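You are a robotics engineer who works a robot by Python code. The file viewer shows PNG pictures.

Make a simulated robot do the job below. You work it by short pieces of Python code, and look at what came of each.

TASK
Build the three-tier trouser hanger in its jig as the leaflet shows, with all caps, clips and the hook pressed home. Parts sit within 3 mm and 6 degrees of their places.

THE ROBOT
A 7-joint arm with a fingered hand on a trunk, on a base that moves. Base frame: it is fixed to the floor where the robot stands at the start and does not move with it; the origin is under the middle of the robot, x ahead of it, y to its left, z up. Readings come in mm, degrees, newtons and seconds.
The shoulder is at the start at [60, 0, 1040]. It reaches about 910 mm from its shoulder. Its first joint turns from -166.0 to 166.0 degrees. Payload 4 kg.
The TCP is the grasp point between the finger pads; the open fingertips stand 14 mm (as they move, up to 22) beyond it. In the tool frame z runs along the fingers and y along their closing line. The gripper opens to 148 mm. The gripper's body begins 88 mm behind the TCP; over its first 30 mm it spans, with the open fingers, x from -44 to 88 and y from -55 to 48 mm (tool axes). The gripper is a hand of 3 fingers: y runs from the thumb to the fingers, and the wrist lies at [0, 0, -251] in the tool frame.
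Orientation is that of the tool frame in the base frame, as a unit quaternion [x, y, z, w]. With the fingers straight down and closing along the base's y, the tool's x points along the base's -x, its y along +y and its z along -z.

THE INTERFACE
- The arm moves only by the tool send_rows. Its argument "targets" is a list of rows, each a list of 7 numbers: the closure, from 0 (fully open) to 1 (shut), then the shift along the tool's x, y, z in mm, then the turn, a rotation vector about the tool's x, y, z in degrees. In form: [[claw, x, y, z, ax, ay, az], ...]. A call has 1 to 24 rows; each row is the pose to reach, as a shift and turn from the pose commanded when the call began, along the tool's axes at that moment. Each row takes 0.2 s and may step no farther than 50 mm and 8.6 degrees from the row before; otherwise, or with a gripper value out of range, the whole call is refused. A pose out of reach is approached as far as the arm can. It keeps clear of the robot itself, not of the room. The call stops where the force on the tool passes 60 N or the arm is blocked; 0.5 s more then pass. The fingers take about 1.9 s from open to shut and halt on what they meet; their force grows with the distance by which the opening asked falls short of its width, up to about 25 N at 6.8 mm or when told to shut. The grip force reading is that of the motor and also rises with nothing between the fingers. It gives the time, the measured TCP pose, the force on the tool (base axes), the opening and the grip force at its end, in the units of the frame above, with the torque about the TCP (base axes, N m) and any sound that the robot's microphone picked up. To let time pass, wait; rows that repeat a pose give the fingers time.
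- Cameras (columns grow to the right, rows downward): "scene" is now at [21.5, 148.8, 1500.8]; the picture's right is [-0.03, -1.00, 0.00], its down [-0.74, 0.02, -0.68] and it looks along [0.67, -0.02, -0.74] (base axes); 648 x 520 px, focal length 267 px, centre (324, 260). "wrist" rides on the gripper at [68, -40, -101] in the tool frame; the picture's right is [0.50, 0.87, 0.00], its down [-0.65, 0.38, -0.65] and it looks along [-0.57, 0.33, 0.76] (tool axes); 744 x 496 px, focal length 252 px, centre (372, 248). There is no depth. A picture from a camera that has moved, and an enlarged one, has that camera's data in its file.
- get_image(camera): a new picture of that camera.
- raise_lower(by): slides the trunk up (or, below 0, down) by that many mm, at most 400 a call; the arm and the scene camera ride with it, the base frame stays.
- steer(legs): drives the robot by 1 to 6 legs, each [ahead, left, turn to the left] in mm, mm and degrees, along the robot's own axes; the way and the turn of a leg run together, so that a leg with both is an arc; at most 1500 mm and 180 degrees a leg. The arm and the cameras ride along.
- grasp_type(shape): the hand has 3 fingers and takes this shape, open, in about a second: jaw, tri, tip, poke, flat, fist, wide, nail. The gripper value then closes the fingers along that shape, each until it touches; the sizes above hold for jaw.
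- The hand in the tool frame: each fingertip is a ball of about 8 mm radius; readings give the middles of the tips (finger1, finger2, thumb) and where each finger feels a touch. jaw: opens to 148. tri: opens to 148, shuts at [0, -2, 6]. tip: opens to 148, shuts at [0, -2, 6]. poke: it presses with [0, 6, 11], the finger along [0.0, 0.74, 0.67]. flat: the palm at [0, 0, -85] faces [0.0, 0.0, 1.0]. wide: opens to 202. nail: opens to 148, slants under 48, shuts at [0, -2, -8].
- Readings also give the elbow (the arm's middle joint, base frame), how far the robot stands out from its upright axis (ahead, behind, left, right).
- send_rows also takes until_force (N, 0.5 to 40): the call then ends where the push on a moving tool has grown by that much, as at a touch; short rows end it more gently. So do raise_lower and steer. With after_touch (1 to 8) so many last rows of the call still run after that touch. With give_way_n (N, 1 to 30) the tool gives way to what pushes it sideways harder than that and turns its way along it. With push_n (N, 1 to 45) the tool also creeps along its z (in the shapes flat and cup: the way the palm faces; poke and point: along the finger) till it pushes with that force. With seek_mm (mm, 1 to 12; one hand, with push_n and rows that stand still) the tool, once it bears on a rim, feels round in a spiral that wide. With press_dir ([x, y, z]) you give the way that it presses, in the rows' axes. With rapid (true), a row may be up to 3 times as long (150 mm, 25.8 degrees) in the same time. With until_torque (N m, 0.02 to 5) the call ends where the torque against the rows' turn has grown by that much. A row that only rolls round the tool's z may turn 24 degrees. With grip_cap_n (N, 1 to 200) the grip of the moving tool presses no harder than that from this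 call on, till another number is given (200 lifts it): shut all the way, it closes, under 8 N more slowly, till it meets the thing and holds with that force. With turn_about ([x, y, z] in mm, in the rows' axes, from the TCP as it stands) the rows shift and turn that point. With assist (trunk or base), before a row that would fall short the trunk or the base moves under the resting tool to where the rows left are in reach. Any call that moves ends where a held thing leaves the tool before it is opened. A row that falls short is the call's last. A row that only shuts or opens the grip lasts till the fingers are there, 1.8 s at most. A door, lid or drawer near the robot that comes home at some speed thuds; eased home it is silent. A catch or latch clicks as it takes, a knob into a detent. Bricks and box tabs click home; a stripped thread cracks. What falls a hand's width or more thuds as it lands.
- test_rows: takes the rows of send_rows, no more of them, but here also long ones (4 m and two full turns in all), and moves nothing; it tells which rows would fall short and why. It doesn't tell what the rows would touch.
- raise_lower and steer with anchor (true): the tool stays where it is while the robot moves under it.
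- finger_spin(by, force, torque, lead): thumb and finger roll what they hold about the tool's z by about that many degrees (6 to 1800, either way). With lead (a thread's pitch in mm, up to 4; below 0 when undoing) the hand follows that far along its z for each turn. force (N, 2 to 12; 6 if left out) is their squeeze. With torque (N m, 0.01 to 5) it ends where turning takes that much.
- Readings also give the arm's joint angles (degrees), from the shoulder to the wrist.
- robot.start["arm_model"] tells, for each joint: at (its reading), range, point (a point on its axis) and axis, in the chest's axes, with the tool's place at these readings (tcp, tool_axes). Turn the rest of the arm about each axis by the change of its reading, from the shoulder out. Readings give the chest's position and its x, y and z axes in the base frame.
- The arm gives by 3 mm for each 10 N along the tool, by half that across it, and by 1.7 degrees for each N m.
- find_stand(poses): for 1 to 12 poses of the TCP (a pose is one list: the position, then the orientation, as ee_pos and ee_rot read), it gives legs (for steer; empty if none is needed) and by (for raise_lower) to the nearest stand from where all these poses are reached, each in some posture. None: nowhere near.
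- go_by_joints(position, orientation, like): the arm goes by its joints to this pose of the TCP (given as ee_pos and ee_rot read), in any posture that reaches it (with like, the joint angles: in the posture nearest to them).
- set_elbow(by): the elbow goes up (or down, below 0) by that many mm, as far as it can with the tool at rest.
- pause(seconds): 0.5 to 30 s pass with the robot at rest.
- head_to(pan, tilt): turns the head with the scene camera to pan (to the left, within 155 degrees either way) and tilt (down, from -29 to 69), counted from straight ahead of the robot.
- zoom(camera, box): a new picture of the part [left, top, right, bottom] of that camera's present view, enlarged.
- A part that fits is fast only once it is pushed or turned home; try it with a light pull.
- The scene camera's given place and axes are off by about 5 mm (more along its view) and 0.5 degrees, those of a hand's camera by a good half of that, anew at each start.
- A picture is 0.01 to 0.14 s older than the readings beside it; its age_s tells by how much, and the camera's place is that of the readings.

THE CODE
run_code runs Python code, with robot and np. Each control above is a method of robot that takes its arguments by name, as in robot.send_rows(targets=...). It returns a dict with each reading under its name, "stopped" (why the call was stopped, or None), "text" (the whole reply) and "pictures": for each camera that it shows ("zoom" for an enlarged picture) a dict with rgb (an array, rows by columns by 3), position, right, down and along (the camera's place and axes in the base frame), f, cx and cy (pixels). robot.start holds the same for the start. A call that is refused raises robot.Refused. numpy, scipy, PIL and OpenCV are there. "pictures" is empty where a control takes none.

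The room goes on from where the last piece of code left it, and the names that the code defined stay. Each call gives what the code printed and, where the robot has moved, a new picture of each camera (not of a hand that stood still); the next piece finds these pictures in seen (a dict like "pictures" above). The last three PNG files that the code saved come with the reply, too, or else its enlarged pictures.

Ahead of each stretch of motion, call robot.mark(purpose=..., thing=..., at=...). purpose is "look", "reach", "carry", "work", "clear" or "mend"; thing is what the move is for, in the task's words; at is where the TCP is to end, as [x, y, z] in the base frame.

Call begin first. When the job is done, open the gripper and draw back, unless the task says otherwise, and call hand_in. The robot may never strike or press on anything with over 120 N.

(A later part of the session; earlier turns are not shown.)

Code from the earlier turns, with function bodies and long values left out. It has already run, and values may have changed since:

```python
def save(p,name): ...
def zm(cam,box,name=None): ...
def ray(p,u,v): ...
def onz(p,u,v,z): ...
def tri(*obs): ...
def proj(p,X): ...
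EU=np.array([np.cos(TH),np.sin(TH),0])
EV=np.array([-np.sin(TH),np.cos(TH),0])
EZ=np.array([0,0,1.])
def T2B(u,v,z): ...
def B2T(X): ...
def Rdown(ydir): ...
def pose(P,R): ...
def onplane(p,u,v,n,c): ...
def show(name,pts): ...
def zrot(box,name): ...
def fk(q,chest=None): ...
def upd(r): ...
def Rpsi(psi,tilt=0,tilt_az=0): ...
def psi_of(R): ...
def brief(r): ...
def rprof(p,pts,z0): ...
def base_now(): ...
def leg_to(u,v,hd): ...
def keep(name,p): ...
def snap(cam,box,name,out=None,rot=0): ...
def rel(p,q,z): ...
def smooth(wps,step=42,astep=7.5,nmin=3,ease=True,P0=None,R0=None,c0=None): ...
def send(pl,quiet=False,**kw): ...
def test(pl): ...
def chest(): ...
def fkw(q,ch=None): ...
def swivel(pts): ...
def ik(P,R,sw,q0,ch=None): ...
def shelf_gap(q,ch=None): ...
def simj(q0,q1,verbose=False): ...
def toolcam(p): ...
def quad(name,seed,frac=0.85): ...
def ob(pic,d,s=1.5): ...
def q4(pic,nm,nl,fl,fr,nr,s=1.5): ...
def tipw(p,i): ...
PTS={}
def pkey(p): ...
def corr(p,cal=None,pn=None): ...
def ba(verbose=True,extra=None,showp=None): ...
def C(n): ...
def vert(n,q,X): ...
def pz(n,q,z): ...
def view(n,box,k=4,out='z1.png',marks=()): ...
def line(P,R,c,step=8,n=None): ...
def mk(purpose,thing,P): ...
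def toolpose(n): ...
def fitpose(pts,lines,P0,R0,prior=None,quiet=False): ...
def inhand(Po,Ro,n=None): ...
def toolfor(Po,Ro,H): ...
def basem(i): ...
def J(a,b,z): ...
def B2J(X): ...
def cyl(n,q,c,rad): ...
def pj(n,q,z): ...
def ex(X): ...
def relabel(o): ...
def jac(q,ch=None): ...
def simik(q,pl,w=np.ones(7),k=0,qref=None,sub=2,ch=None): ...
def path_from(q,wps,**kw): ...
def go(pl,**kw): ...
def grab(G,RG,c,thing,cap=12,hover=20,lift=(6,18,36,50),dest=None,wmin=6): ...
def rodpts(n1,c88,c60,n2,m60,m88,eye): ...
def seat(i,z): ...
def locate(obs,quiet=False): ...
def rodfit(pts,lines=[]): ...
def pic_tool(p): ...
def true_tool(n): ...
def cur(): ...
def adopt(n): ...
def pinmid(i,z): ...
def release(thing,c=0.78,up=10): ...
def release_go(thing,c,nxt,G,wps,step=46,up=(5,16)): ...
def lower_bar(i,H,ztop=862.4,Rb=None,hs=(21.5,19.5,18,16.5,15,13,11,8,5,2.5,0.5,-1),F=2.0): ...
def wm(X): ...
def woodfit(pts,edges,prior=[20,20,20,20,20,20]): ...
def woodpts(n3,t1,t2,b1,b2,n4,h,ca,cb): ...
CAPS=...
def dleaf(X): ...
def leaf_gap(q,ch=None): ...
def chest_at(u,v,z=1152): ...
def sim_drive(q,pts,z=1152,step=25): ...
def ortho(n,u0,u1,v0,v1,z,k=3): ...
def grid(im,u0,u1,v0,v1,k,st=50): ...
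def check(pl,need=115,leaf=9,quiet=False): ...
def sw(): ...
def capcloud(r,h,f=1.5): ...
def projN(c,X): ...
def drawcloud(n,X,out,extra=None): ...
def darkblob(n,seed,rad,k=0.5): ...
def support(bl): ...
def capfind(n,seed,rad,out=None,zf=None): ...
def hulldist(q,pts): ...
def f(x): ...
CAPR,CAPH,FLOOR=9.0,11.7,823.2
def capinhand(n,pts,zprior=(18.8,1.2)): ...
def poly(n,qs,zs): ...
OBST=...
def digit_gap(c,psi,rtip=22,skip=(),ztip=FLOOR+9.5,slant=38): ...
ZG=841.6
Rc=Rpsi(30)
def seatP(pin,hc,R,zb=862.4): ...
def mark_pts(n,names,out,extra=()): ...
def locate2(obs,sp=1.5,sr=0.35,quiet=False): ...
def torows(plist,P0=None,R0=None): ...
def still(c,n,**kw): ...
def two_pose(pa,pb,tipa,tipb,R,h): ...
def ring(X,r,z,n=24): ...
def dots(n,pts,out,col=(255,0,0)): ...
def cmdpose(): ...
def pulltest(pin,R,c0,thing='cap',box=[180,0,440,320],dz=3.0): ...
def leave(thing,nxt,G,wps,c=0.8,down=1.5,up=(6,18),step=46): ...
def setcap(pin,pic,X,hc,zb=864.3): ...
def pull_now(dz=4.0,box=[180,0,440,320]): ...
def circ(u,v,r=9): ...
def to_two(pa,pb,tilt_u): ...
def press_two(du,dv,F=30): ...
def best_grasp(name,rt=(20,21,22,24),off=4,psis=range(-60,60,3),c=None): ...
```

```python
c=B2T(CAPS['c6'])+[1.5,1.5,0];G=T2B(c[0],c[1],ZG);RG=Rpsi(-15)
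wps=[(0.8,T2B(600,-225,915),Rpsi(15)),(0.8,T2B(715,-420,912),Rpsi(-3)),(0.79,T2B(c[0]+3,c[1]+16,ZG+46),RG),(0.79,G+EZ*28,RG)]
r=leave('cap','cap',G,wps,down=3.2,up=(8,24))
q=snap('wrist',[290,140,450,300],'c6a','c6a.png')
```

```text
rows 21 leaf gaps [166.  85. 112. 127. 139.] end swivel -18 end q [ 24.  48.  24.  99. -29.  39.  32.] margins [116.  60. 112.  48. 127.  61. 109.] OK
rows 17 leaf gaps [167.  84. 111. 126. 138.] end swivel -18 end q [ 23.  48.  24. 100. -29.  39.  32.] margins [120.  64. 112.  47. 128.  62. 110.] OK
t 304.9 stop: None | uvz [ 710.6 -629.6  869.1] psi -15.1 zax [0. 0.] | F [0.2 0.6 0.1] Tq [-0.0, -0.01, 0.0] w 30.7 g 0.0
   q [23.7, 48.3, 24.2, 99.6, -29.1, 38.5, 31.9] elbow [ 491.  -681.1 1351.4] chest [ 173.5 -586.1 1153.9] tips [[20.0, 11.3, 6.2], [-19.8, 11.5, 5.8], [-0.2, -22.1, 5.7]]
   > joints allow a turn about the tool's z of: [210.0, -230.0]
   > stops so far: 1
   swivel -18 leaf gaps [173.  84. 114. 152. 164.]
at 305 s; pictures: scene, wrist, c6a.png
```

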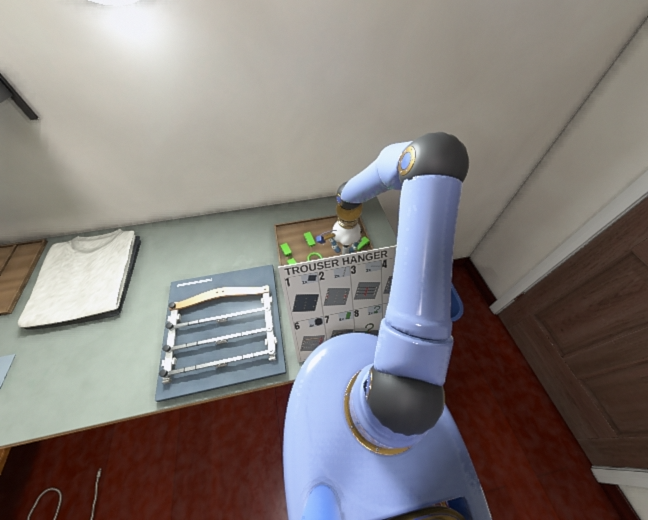

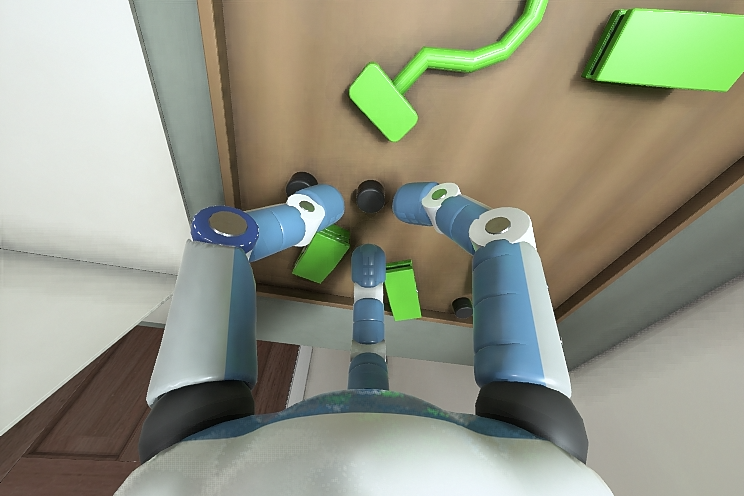

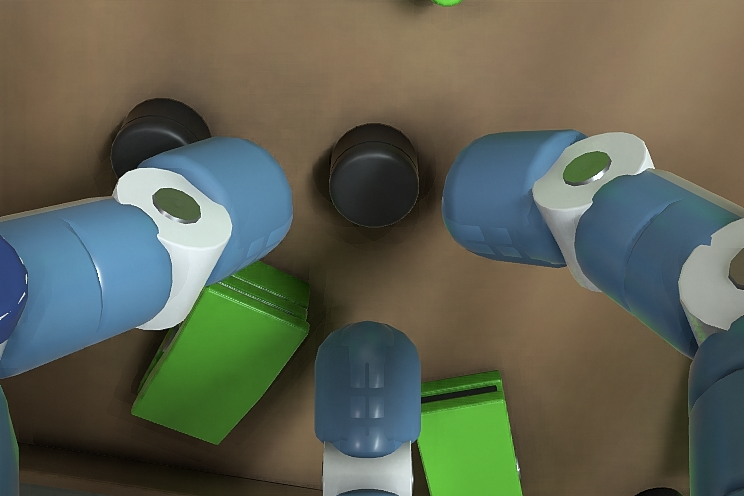

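```python
Y=capfind('c6a',(375,176),70,'c6fit.png')
print('c8 bottom',pz('c6a',(162,137),FLOOR))
for p_ in [(205,286),(309,328)]: print('k6 tall end',pz('c6a',p_,845),pz('c6a',p_,843))
for p_ in [(131,412),(218,444)]: print('k6 other end',pz('c6a',p_,834),pz('c6a',p_,838))
snap('wrist',[330,0,560,155],'hook_v3','hook3.png');snap('wrist',[570,0,744,110],'k3_v3','k3.png');snap('wrist',[280,215,440,330],'k56_v3')
```

```text
cap [ 711.5 -629.9  823.2] median res 9.7
c8 bottom [ 668.2 -635.   823.2]
k6 tall end [ 682.7 -653.3  845. ] [ 682.5 -654.9  843. ]
k6 tall end [ 705.  -658.8  845. ] [ 705.2 -660.5  843. ]
k6 other end [ 668.7 -706.7  834. ] [ 669.4 -702.2  838. ]
k6 other end [ 691.4 -713.1  834. ] [ 691.4 -708.4  838. ]
at 305 s; pictures: c6fit.png, hook3.png, k3.png
```

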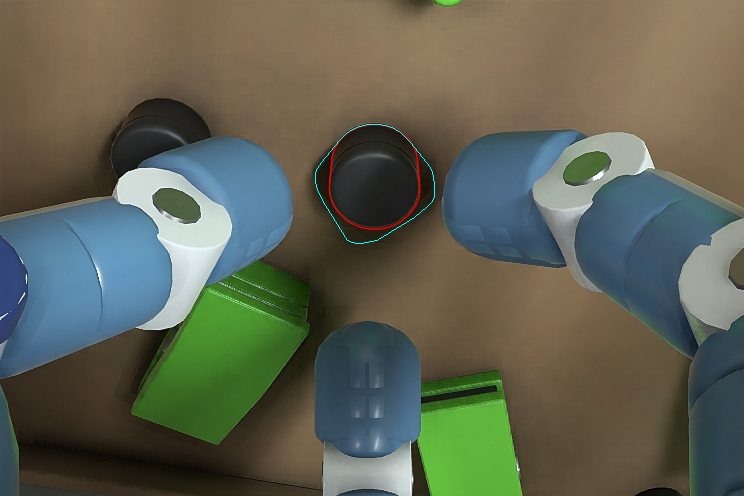

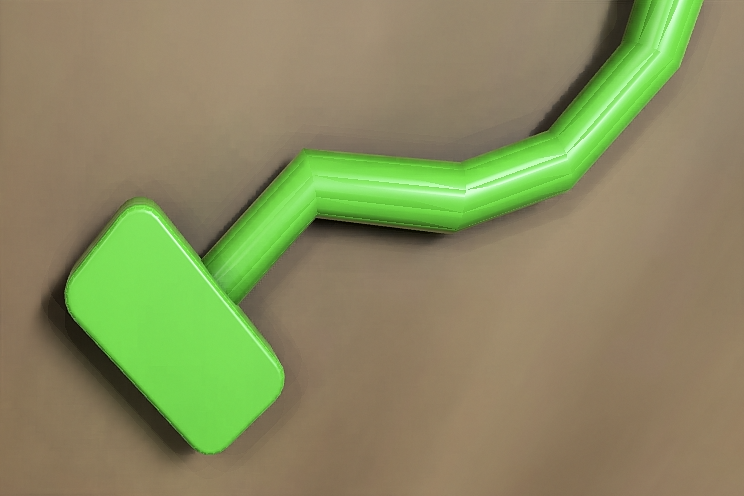

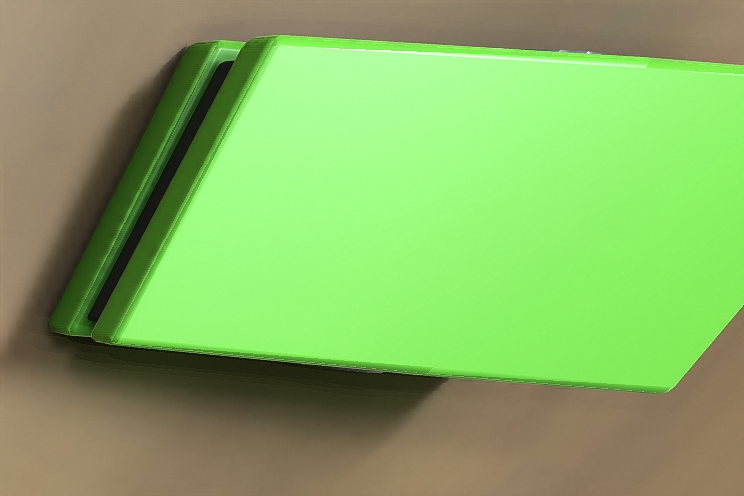

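```python
OBST['k6']=(np.array([[705.2,-659.3],[691.4,-713],[668.7,-706.7],[682.7,-653.6]]),845);OBST['c8']=(circ(668.6,-636.3),835);CAPS['c8']=T2B(668.6,-636.3,FLOOR)
adopt('c6a');G=T2B(712.0,-629.0,840.8);print(digit_gap(B2T(G),-15,23,skip=('c6',)))
Pt=PTS['R2'].copy();Pt[2]=882
r=grab(G,RG,0.79,'cap',cap=12,dest=Pt,lift=(6,18,36,56))
q=snap('wrist',[320,175,420,255],'c6h','c6h.png')
```

```text
(np.float64(4.3), 'c8')
t 306.4 stop: None | uvz [ 713.6 -629.4  840.7] psi -15.1 zax [-0.2  0. ] | F [ 0.5  0.3 -1.4] Tq [0.04, 0.0, 0.01] w 30.7 g 0.0
   q [22.2, 51.9, 22.3, 98.2, -30.2, 36.1, 32.7] elbow [ 503.7 -678.5 1337.4] chest [ 173.7 -586.1 1153.9] tips [[20.0, 11.3, 6.2], [-19.8, 11.5, 5.8], [-0.2, -22.1, 5.7]]
   > joints allow a turn about the tool's z of: [210.0, -230.0]
   > stops so far: 1
t 307.9 stop: None | uvz [ 713.3 -629.2  841.2] psi -15.1 zax [0. 0.] | F [-0.4  0.1  0.1] Tq [-0.02, 0.03, -0.04] w 13.4 g 12.5
   q [22.2, 51.8, 22.3, 98.3, -30.2, 36.1, 32.7] elbow [ 504.  -680.1 1335.3] chest [ 173.5 -586.2 1153.9] tips [[11.8, 7.5, 4.1], [-12.0, 6.7, 5.9], [-0.6, -14.1, 6.4]]
   > mean force: [-0.04, -0.02, 0.53]
   > touch: [[8.1, 5.5, 5.3], [-7.0, 3.6, 6.4], [0.4, -10.2, 6.8]]
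   > joints allow a turn about the tool's z of: [210.0, -230.0]
   > stops so far: 1
t 309.2 stop: None | uvz [ 712.9 -628.4  897.8] psi -15.1 zax [0. 0.] | F [ 0.2 -0.7  0.2] Tq [-0.01, 0.0, 0.03] w 13.4 g 11.9
   q [25.1, 45.2, 26.5, 99.5, -28.0, 42.0, 31.2] elbow [ 474.8 -679.7 1368.9] chest [ 173.6 -586.2 1153.1] tips [[11.8, 7.5, 4.1], [-12.0, 6.7, 5.9], [-0.6, -14.1, 6.4]]
   > touch: [[7.9, 5.7, 5.9], [-6.9, 4.7, 6.0], [0.0, -9.8, 6.7]]
   > joints allow a turn about the tool's z of: [210.0, -230.0]
   > stops so far: 1
at 309 s; pictures: scene, wrist, c6h.png
```

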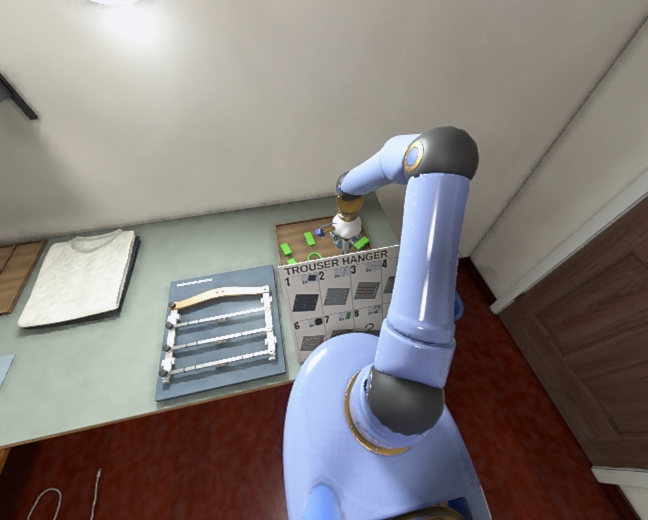

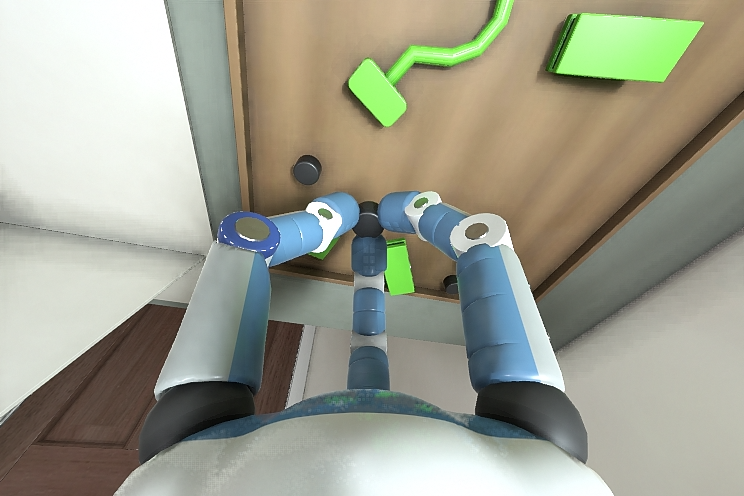

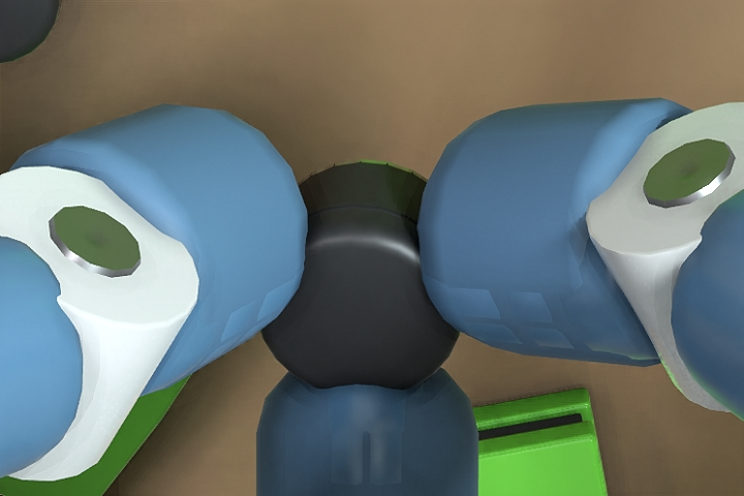

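```python
del OBST['c6']
snap('wrist',[270,135,350,205],'c8b');Y8=capfind('c8b',(372,248),135)
hc=capinhand('c6h',[(299,183),(325,167),(357,161),(392,166),(425,182),(262,332),(274,358),(460,332),(448,358)],zprior=(18.3,1.2))
for pin in ['R2','R3','R1','R0']:
    for ps,tl in [(30,0),(30,2),(20,0),(40,0)]:
        R_=Rpsi(ps,tl,-90);Pt=seatP(pin,hc,R_,864.3)
        wps=[(1,T2B(700,-430,910),Rpsi(10)),(1,T2B(630,-325,914),R_),(1,Pt+EZ*26+EV*16,R_),(1,Pt+EZ*19+EV*3,R_),(1,Pt-EZ*8,R_)]
        print(pin,ps,tl,end=' ');check(smooth(wps,step=46),leaf=0)
```

```text
cap [ 669.4 -635.3  823.2] median res 0.9
cap bottom centre in hand [0.05, -0.04, 19.27] res [ 1.  -0.4 -0.5 -0.1  0.2  0.6 -0.4  0.8 -0.2  0.1 -0.1  0.8]
R2 30 0 rows 13 leaf gaps [172.  21.  11.  74.  36.] end swivel -21 end q [ -8.  41.  33. 119. -42.  32.  41.] margins [141.  71. 110.  28. 122.  67. 131.] OK
R2 30 2 rows 13 leaf gaps [171.  28.  19.  79.  37.] end swivel -21 end q [ -9.  42.  32. 117. -43.  35.  42.] margins [141.  71. 110.  30. 121.  66. 130.] OK
R2 20 0 rows 13 leaf gaps [173.  21.  11.  87.  40.] end swivel -19 end q [ -9.  41.  31. 119. -40.  31.  49.] margins [141.  71. 112.  28. 124.  68. 123.] OK
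R2 40 0 rows 13 leaf gaps [170.  21.  11.  61.  35.] end swivel -23 end q [ -6.  42.  35. 119. -45.  33.  33.] margins [141.  70. 107.  28. 119.  67. 138.] OK
R3 30 0 rows 12 leaf gaps [172.  46.  49.  87.  85.] end swivel -24 end q [ -4.  47.  34. 106. -40.  39.  32.] margins [141.  71. 110.  41. 124.  68. 139.] OK
R3 30 2 rows 12 leaf gaps [172.  49.  54.  92.  85.] end swivel -24 end q [ -6.  48.  33. 105. -41.  41.  33.] margins [141.  70. 111.  42. 123.  67. 139.] OK
R3 20 0 rows 12 leaf gaps [173.  46.  49. 101.  86.] end swivel -23 end q [ -6.  47.  32. 106. -38.  38.  41.] margins [141.  71. 112.  41. 126.  68. 131.] OK
R3 40 0 rows 12 leaf gaps [170.  45.  49.  73.  88.] end swivel -26 end q [ -3.  48.  36. 106. -43.  40.  24.] margins [141.  70. 108.  41. 121.  67. 138.] OK
R1 30 0 rows 15 leaf gaps [172.  35.  10.  88.  18.] end swivel -18 end q [-14.  36.  31. 129. -45.  26.  51.] margins [141.  71. 109.  18. 119.  67. 121.] OK
R1 30 2 rows 15 leaf gaps [172.  41.  15.  91.  20.] end swivel -18 end q [-15.  37.  31. 128. -45.  28.  52.] margins [141.  71. 110.  19. 119.  66. 120.] OK
R1 20 0 rows 15 leaf gaps [173.  35.  10.  96.  28.] end swivel -16 end q [-16.  35.  29. 129. -42.  25.  59.] margins [141.  71. 112.  18. 122.  68. 113.] OK
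R1 40 0 rows 16 leaf gaps [170.  35.  10.  79.   7.] end swivel -19 end q [-12.  37.  33. 129. -47.  26.  44.] margins [141.  70. 107.  18. 117.  67. 128.] OK
R0 30 0 rows 17 leaf gaps [172.  66.  24. 104.  22.] end swivel -14 end q [-23.  31.  28. 138. -48.  19.  64.] margins [141.  71. 109.   8. 116.  67. 108.] OK
R0 30 2 rows 17 leaf gaps [172.  73.  27. 105.  24.] end swivel -15 end q [-24.  32.  29. 137. -47.  22.  65.] margins [140.  71. 110.  10. 117.  66. 107.] OK
R0 20 0 rows 17 leaf gaps [173.  66.  24. 105.  12.] end swivel -13 end q [-25.  31.  26. 138. -45.  18.  72.] margins [139.  71. 112.   8. 119.  68. 100.] OK
R0 40 0 rows 19 leaf gaps [170.  66.  24.  91.  33.] end swivel -15 end q [-21.  32.  30. 138. -50.  20.  57.] margins [141.  70. 107.   8. 114.  67. 115.] OK
at 309 s; pictures: 621_zoom.png
```

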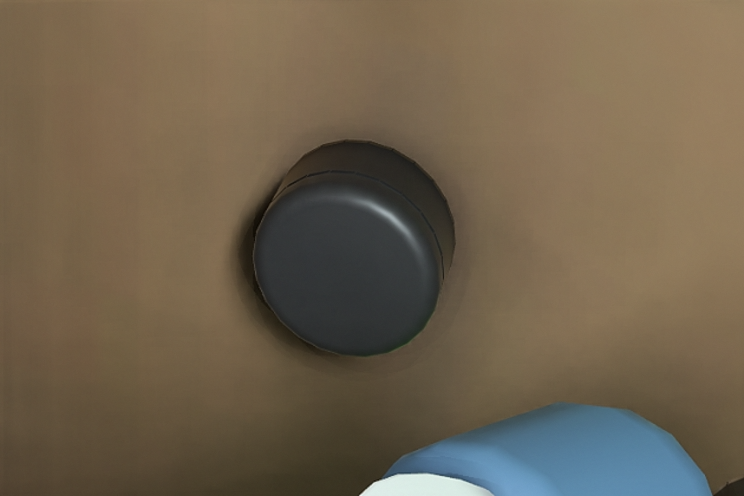

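```python
CAPS['c8']=T2B(669.0,-635.6,FLOOR);OBST['c8']=(circ(669,-635.6),835)
Rr=Rpsi(30,1.5,-90);Pt=seatP('R2',hc,Rr,864.3);print(B2T(Pt))
mk('carry','cap',Pt)
wps=[(1,T2B(700,-430,910),Rpsi(10)),(1,T2B(635,-335,914),Rr),(1,Pt+EZ*25+EV*9+EU*16,Rr),(1,Pt+EZ*19+EV*1,Rr)]
r=go(smooth(wps,step=44))
snap('wrist',[320,160,420,240],'R2b');mark_pts('R2b',['R2'],'a.png',extra=[PTS['R2']-EZ*6.6])
snap('wrist',[255,55,355,122],'R2c');mark_pts('R2c',['R1'],'b.png')
snap('wrist',[370,235,470,302],'R2d');mark_pts('R2d',['R3'],'c.png')
```

```text
[ 558.8 -355.   883.6]
rows 12 leaf gaps [172.  44.  18.  79.  33.] end swivel -21 end q [ -6.  38.  36. 118. -39.  37.  39.] margins [141.  71. 110.  29. 125.  67. 133.] OK
t 312.1 stop: None | uvz [ 558.4 -355.9  901.2] psi 29.9 zax [ 0.4 -1.4] | F [-1.   0.5  0.1] Tq [0.01, 0.01, 0.02] w 13.0 g 12.3
   q [-6.7, 38.4, 35.3, 118.2, -40.0, 36.5, 40.4] elbow [ 462.3 -537.3 1397.3] chest [ 173.5 -586.  1153.5] tips [[11.8, 7.5, 4.1], [-11.3, 5.6, 6.1], [-0.6, -14.1, 6.4]]
   > touch: [[6.7, 5.1, 5.3], [-7.2, 3.9, 6.0], [0.2, -9.9, 6.5]]
   > joints allow a turn about the tool's z of: [220.0, -230.0]
   > stops so far: 1
   swivel -21 leaf gaps [204.  42.  17.  79.  33.]
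R2b R2 381.6 254.3
R2b [ 558.7 -355.4  862.4] 382.7 219.1
R2c R1 319.1 278.2
R2d R3 343.8 236.2
at 312 s; pictures: scene, wrist, a.png, b.png, c.png
```

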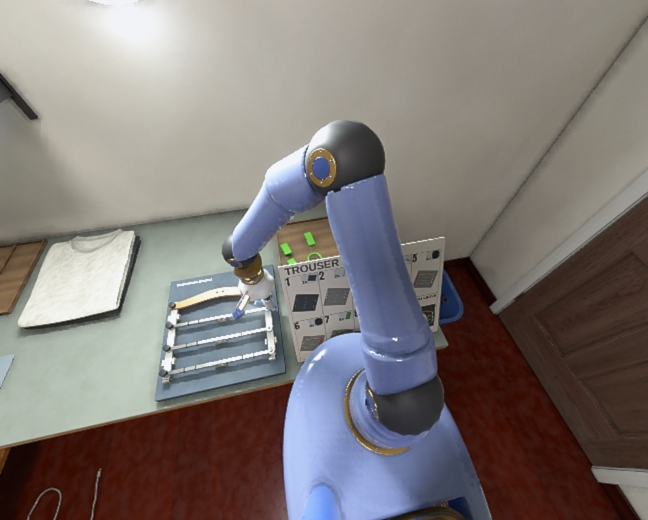

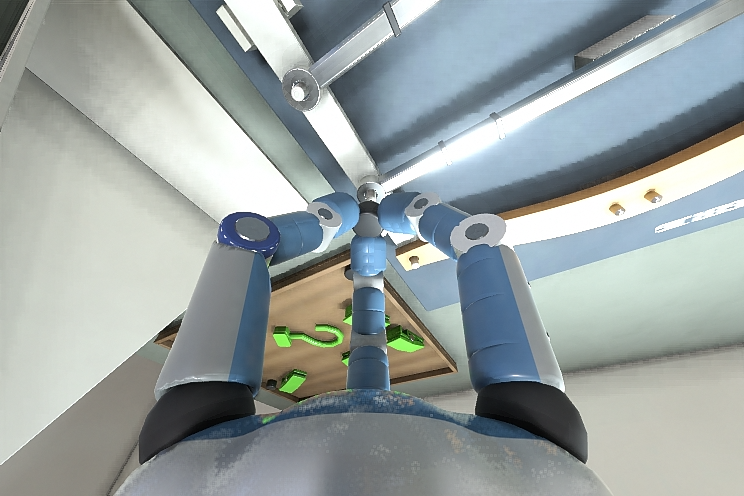

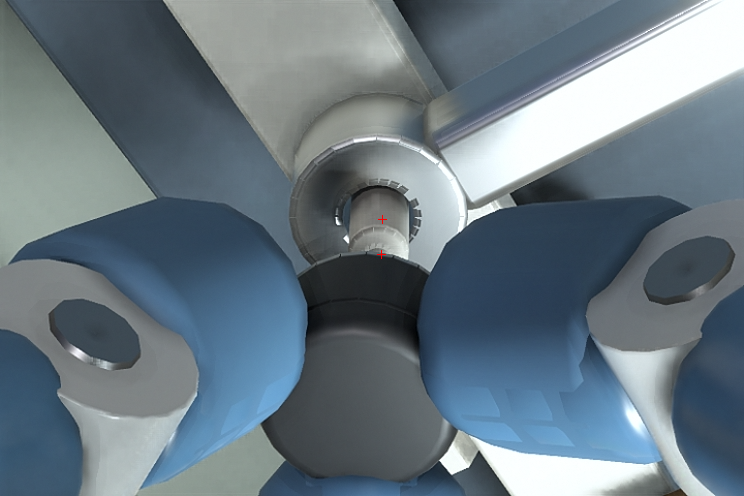

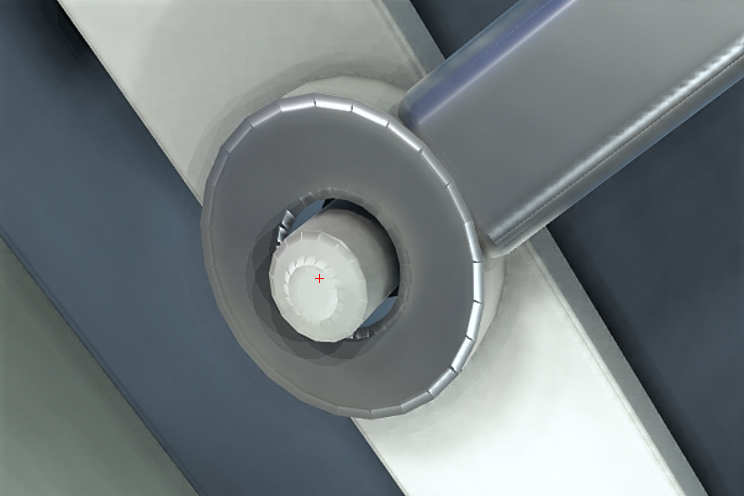

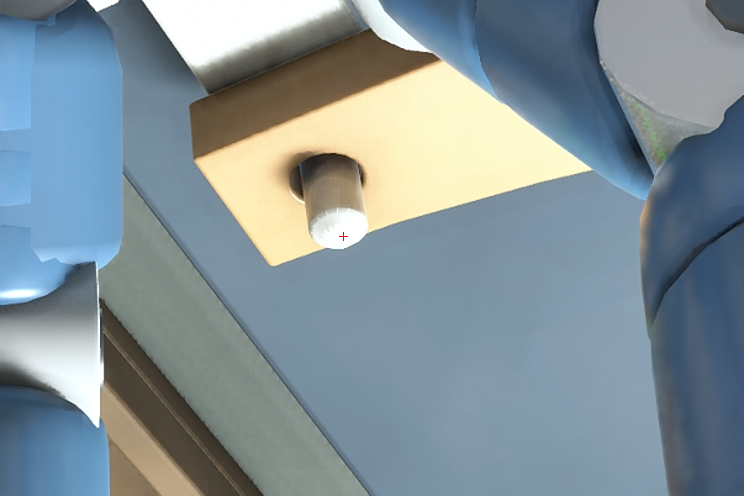

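```python
a1=pj('R2c',(312,293),869);a2=pj('R2b',(378,263),869);a3=pj('R2d',(340,238),869);print(a1,a2,a3)
X=J(a2[0],a2[1],869.)
snap('wrist',[590,170,690,237],'studs_v1');snap('wrist',[325,250,385,300],'c7_v1','b.png')
r=setcap('R2','R2b',X,hc,zb=864.0)
snap('wrist',[320,160,420,240],'R2e','a.png')
```

```text
[ -31.7 -139.9  869. ] [  33.7 -139.8  869. ] [  98.8 -139.5  869. ]
from [ 559.2 -357.1  900.7] to [ 559.3 -355.7  883.3]
t 313.9 stop: stopped in row 6: the force on the tool changed by as much as was asked; the commanded pose now lies on the row's line, as far along as the tool got | uvz [ 558.7 -353.9  886.1] psi 29.9 zax [ 0.3 -1.5] | F [-0.1 -1.1 -0.2] Tq [-0.0, -0.01, 0.0] w 13.4 g 11.7
   q [-8.2, 40.3, 33.5, 117.7, -41.5, 35.0, 41.6] elbow [ 468.7 -532.4 1389. ] chest [ 173.5 -586.1 1153.5] tips [[11.8, 7.5, 4.1], [-11.3, 5.6, 6.1], [-0.4, -14.8, 6.2]]
   > touch: [[8.0, 5.4, 5.9], [-6.6, 3.8, 6.1], [0.2, -10.2, 6.4]]
   > joints allow a turn about the tool's z of: [220.0, -230.0]
   > stops so far: 1
   > stopped in row 6: the force on the tool changed by as much as was asked; the commanded pose now lies on the row's line, as far along as the tool got
at 314 s; pictures: scene, wrist, b.png, a.png
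```

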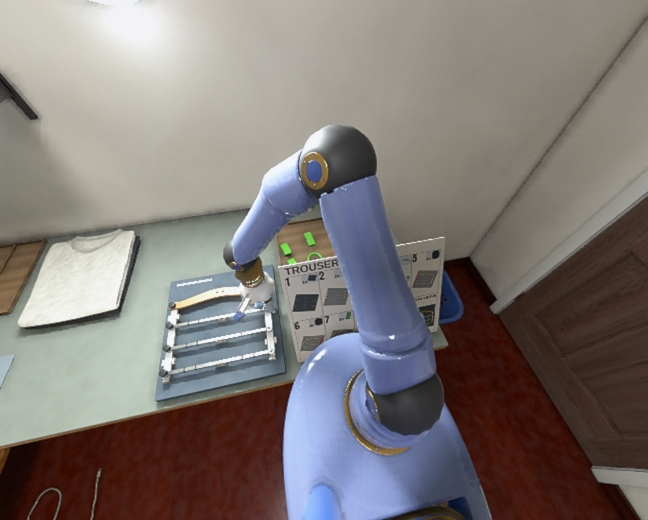

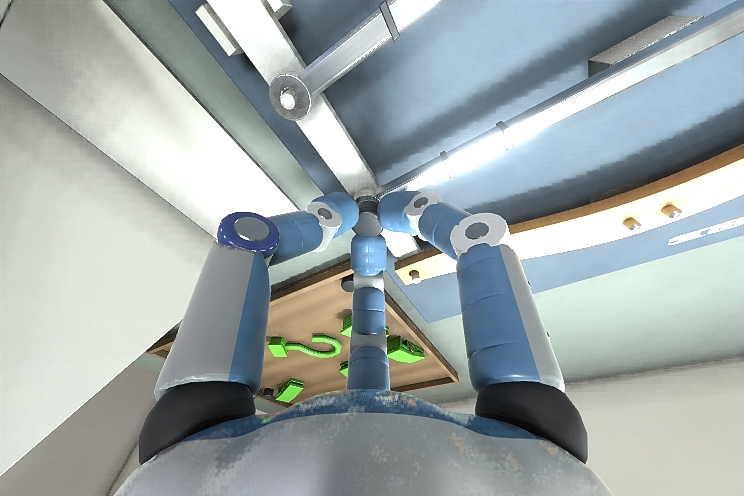

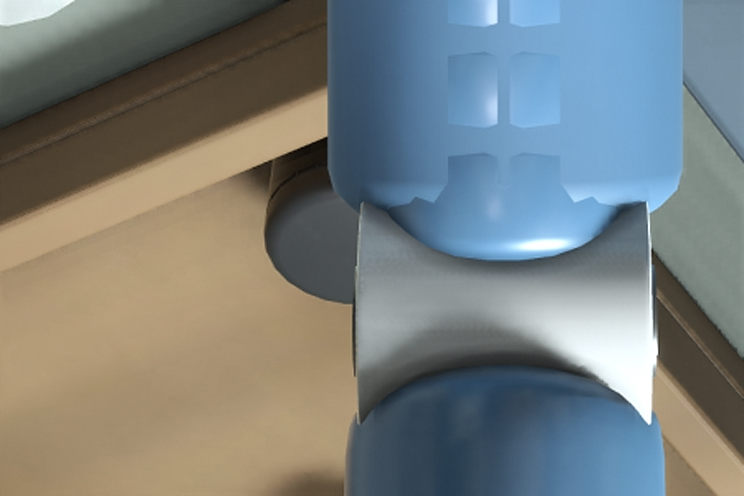

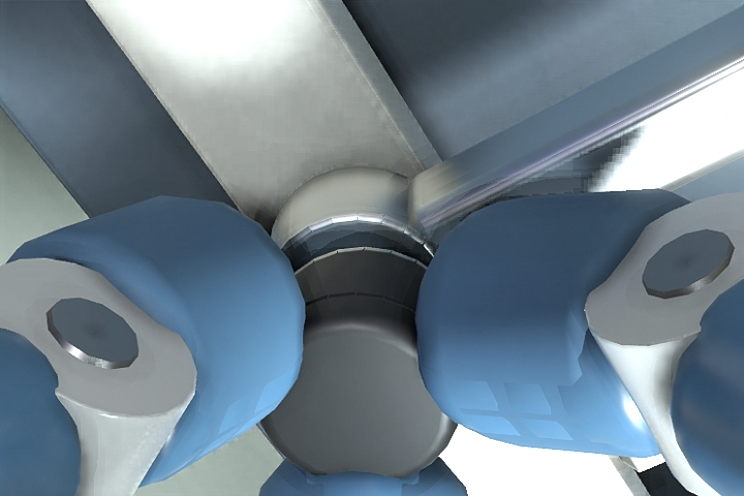

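```python
P,R=cur();mk('work','cap',P-EZ*5);pd=[float(a) for a in R.T@(-EZ)]
r=still(1,6,push_n=21,grip_cap_n=17,press_dir=pd)
snap('wrist',[320,160,420,240],'R2f','c.png')
```

```text
t 315.2 stop: None | uvz [ 559.3 -353.5  877.5] psi 30.0 zax [ 0.4 -1.3] | F [ 0.8 -0.9 20.3] Tq [0.1, 0.06, 0.05] w 14.2 g 16.7
   q [-9.2, 41.5, 32.2, 117.6, -42.5, 33.6, 42.4] elbow [ 472.6 -523.8 1387.2] chest [ 172.2 -586.  1154.1] tips [[10.6, 7.1, 2.5], [-11.6, 3.6, 5.1], [0.5, -15.1, 4.8]]
   > mean force: [-0.11, -1.1, 12.2]
   > touch: [[7.7, 4.5, 5.6], [-6.9, 1.7, 4.9], [1.4, -10.4, 5.6]]
   > joints allow a turn about the tool's z of: [220.0, -230.0]
   > stops so far: 1
at 315 s; pictures: scene, wrist, c.png
```

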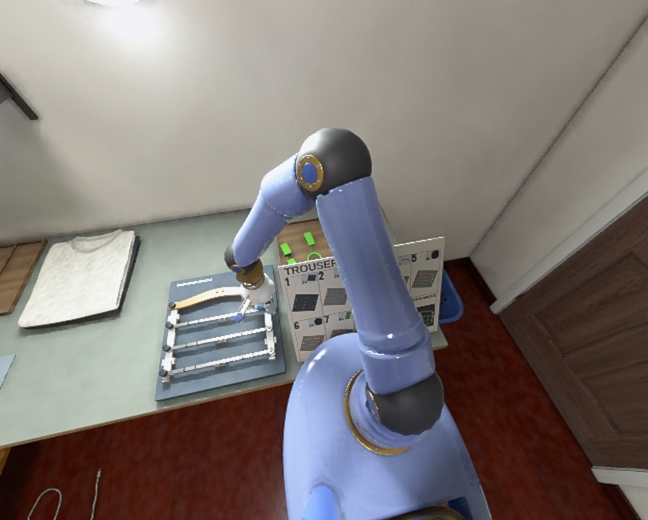

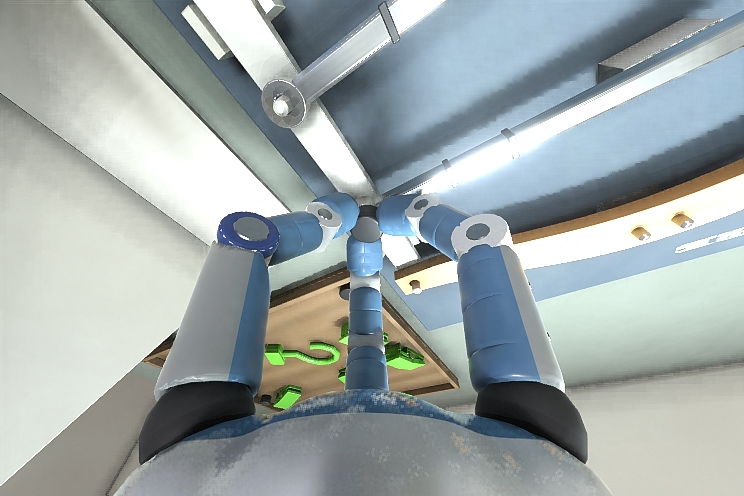

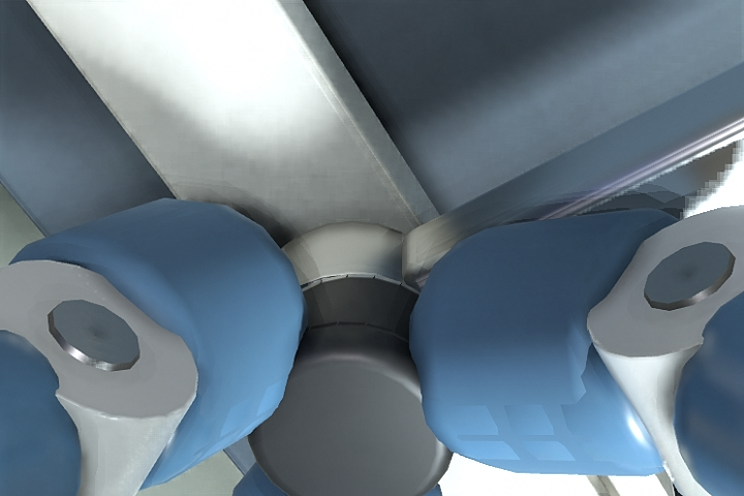

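```python
r=still(1,4,push_n=27,press_dir=pd)
snap('wrist',[320,160,420,240],'R2f','c.png')
```

```text
t 316.2 stop: None | uvz [ 559.8 -352.8  876.7] psi 30.0 zax [ 0.4 -1.3] | F [ 0.3  0.3 24.6] Tq [0.05, 0.02, 0.07] w 15.2 g 17.2
   q [-9.4, 41.6, 32.0, 117.5, -42.6, 33.4, 42.5] elbow [ 469.7 -522.5 1388. ] chest [ 172.1 -586.  1154. ] tips [[10.5, 7.1, 3.0], [-12.4, 2.8, 4.9], [0.5, -15.1, 4.8]]
   > mean force: [0.67, -0.83, 24.01]
   > touch: [[7.7, 4.4, 6.0], [-9.3, 2.4, 4.8], [0.6, -9.8, 4.6]]
   > joints allow a turn about the tool's z of: [220.0, -230.0]
   > stops so far: 1
at 316 s; pictures: scene, wrist, c.png
```

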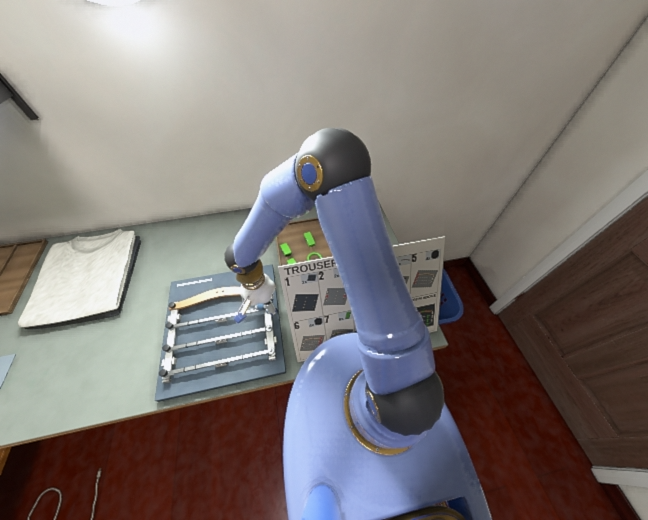

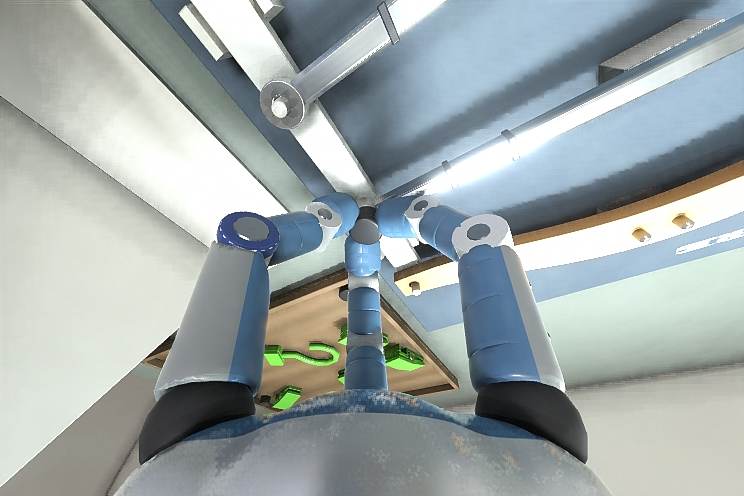

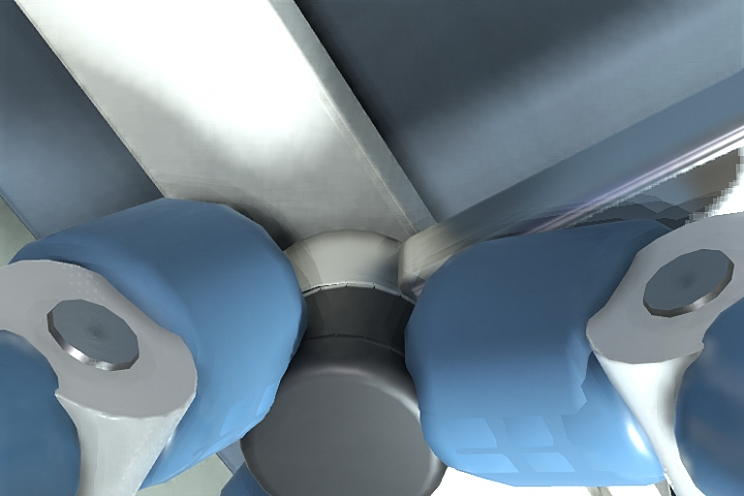

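```python
P,R=cur();mk('clear','cap',P+EZ*24)
r=send([(1,P-EZ*3,R),(1,P+EZ*0.5,R),(0.8,P+EZ*1,R),(0.8,P+EZ*9,R),(0.8,P+EZ*24+EV*2,R)])
snap('wrist',[320,150,420,230],'R2g');dots('R2g',ring(PTS['R2'],9,862.6)+ring(PTS['R2'],7.5,874.3),'a.png')
```

```text
t 318.6 stop: None | uvz [ 559.6 -349.4  900.7] psi 29.9 zax [ 0.2 -1.6] | F [-0.  -0.6  0.4] Tq [0.01, -0.02, -0.02] w 30.1 g 0.0
   q [-7.6, 38.4, 34.8, 117.5, -39.1, 36.8, 40.0] elbow [ 460.9 -532.2 1400.3] chest [ 172.3 -585.2 1152.7] tips [[20.0, 11.5, 6.3], [-20.8, 10.9, 5.4], [0.5, -21.4, 5.8]]
   > joints allow a turn about the tool's z of: [220.0, -230.0]
   > stops so far: 1
at 319 s; pictures: scene, wrist, a.png
```

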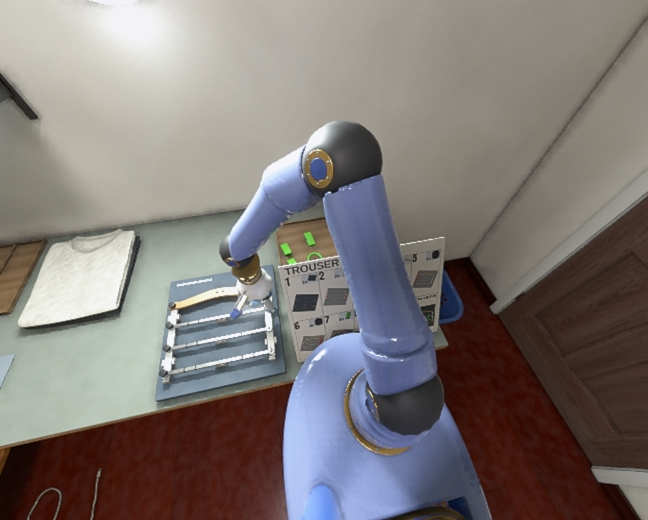

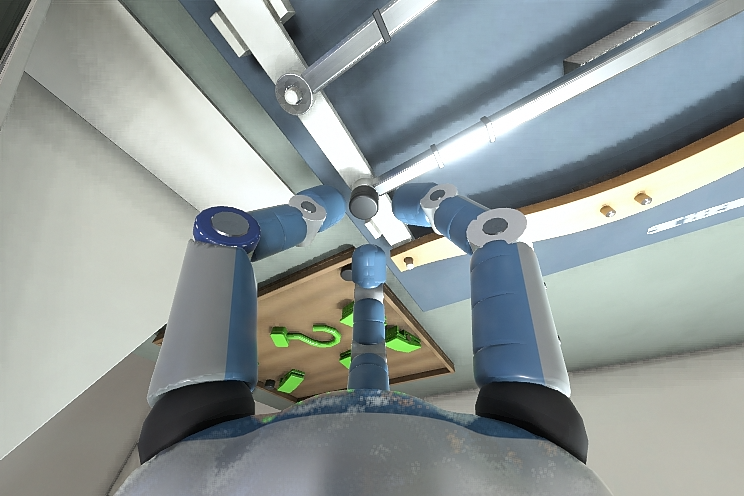

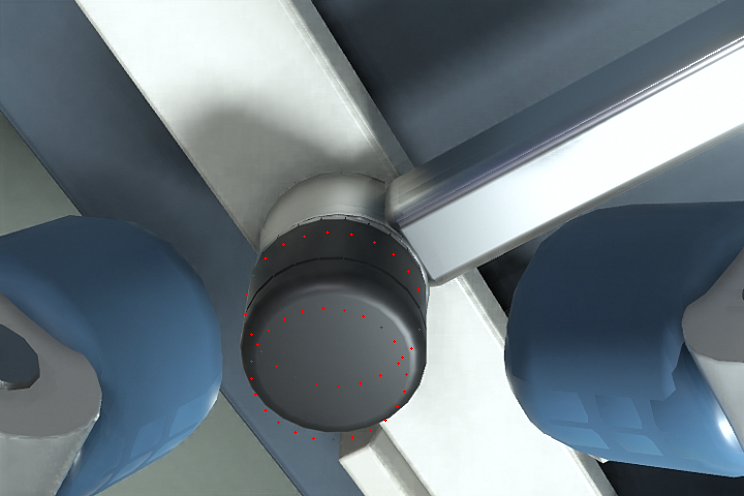

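```python
def toppress(X,R,F=26,ztouch=893.0):
    T=X.copy();T[2]=ztouch;T=T-(R[:,2]*15-R[:,2][2]*15*EZ);P,Rn=cur();mk('work','cap',T)
    pre=[(0.9,T+EZ*7,R),(0.97,T+EZ*5,R)]
    send(pre,grip_cap_n=25,quiet=True)
    r=send([(0.97,T+EZ*h,R) for h in (2.5,0.5,-1.5,-3.5,-5)],until_force=3)
    P,Rn=cur();pd=[float(a) for a in Rn.T@(-EZ)]
    r=still(0.99,5,push_n=F,press_dir=pd);return r
PTS['R2']=J(33.0,-139.2,869.)
r=toppress(PTS['R2'],Rr)
snap('wrist',[320,160,420,240],'R2f','c.png')
```

```text
t 320.9 stop: stopped in row 5: the force on the tool changed by as much as was asked; the commanded pose now lies on the row's line, as far along as the tool got | uvz [ 559.9 -354.8  893.5] psi 29.9 zax [-0.1 -1.3] | F [-0.2  1.1  2.1] Tq [0.02, -0.03, 0.03] w 4.8 g 0.0
   q [-7.6, 39.5, 34.0, 117.5, -39.6, 35.8, 39.7] elbow [ 466.3 -531.7 1392.5] chest [ 172.1 -585.4 1152.7] tips [[8.0, 5.1, 6.5], [-9.4, 4.5, 6.1], [0.6, -9.9, 6.2]]
   > touch: [[7.4, 2.7, 14.3], -, -]
   > joints allow a turn about the tool's z of: [220.0, -230.0]
   > stops so far: 1
   > stopped in row 5: the force on the tool changed by as much as was asked; the commanded pose now lies on the row's line, as far along as the tool got
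t 322.8 stop: None | uvz [ 559.3 -355.9  888.5] psi 29.7 zax [ 0.2 -1.9] | F [-0.2 -2.4 24.4] Tq [-0.13, -0.02, -0.04] w 1.8 g 25.2
   q [-8.4, 39.8, 33.1, 117.5, -40.2, 35.5, 40.4] elbow [ 465.9 -528.9 1391.3] chest [ 172.2 -585.9 1153. ] tips [[2.8, 1.2, 2.7], [-7.3, 6.5, 5.1], [-0.1, -7.2, 5.6]]
   > mean force: [-0.32, -2.67, 24.62]
   > joints allow a turn about the tool's z of: [220.0, -230.0]
   > heard: snap
   > stops so far: 1
at 323 s; pictures: scene, wrist, c.png
```

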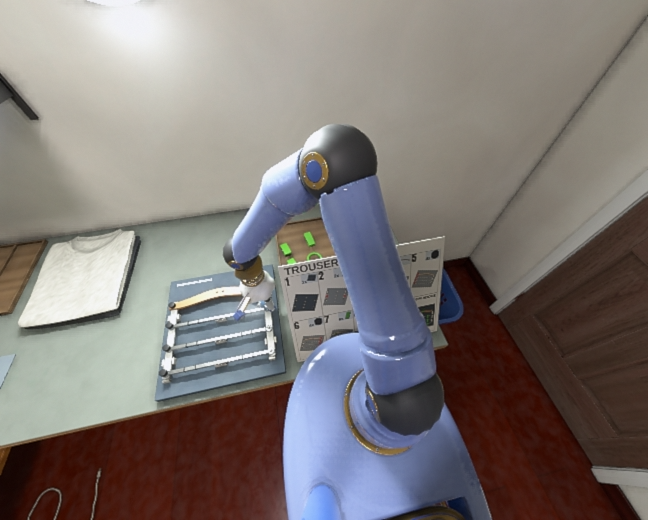

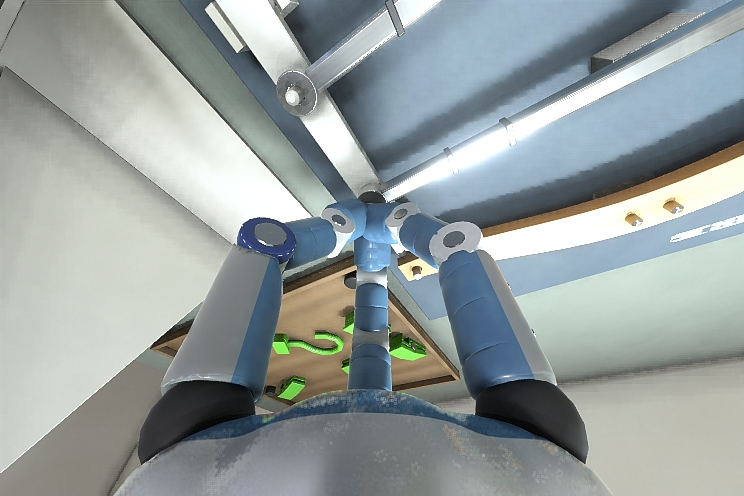

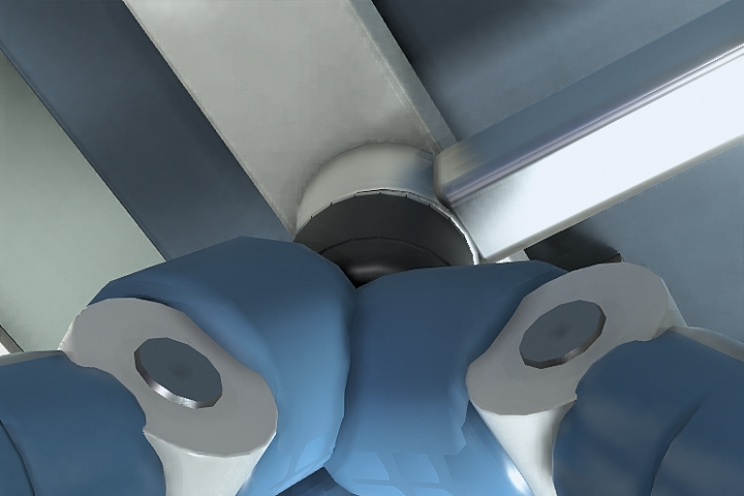

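```python
ZP=878.6
r=pulltest('R2',Rr,0.99,box=[190,0,460,300],dz=4)
```

```text
t 326.6 stop: None | uvz [ 557.8 -353.8  878.5] psi 30.4 zax [-0.1 -1.2] | F [0.5 0.4 0.6] Tq [0.01, -0.03, 0.04] w 15.1 g 10.8
   q [-9.0, 40.8, 31.9, 118.0, -41.0, 33.4, 40.4] elbow [ 466.4 -523.4 1388.3] chest [ 172.1 -585.6 1154.2] tips [[14.0, 8.8, 4.6], [-11.2, 6.4, 4.4], [-0.1, -13.0, 5.7]]
   > mean force: [-0.07, 0.57, 2.39]
   > touch: [[10.4, 5.5, 7.4], [-6.5, 3.9, 4.2], [0.7, -8.2, 5.2]]
   > joints allow a turn about the tool's z of: [220.0, -230.0]
   > stops so far: 1
t 327.5 stop: None | uvz [ 559.  -354.1  882.9] psi 30.4 zax [ 0.  -1.3] | F [ 0.3 -0.6 -0.6] Tq [0.01, -0.02, 0.0] w 15.1 g 10.5
   q [-8.8, 40.4, 32.3, 118.0, -40.6, 33.9, 40.1] elbow [ 469.1 -529.2 1391. ] chest [ 172.1 -585.5 1154.2] tips [[14.0, 8.8, 4.6], [-11.2, 6.4, 4.4], [-0.1, -13.0, 5.7]]
   > mean force: [-0.22, -0.24, -1.27]
   > touch: [[8.7, 5.1, 5.0], [-8.0, 4.2, 4.7], [1.6, -7.7, 6.1]]
   > joints allow a turn about the tool's z of: [220.0, -230.0]
   > stops so far: 1
at 328 s; pictures: scene, wrist, a.png, b.png
```

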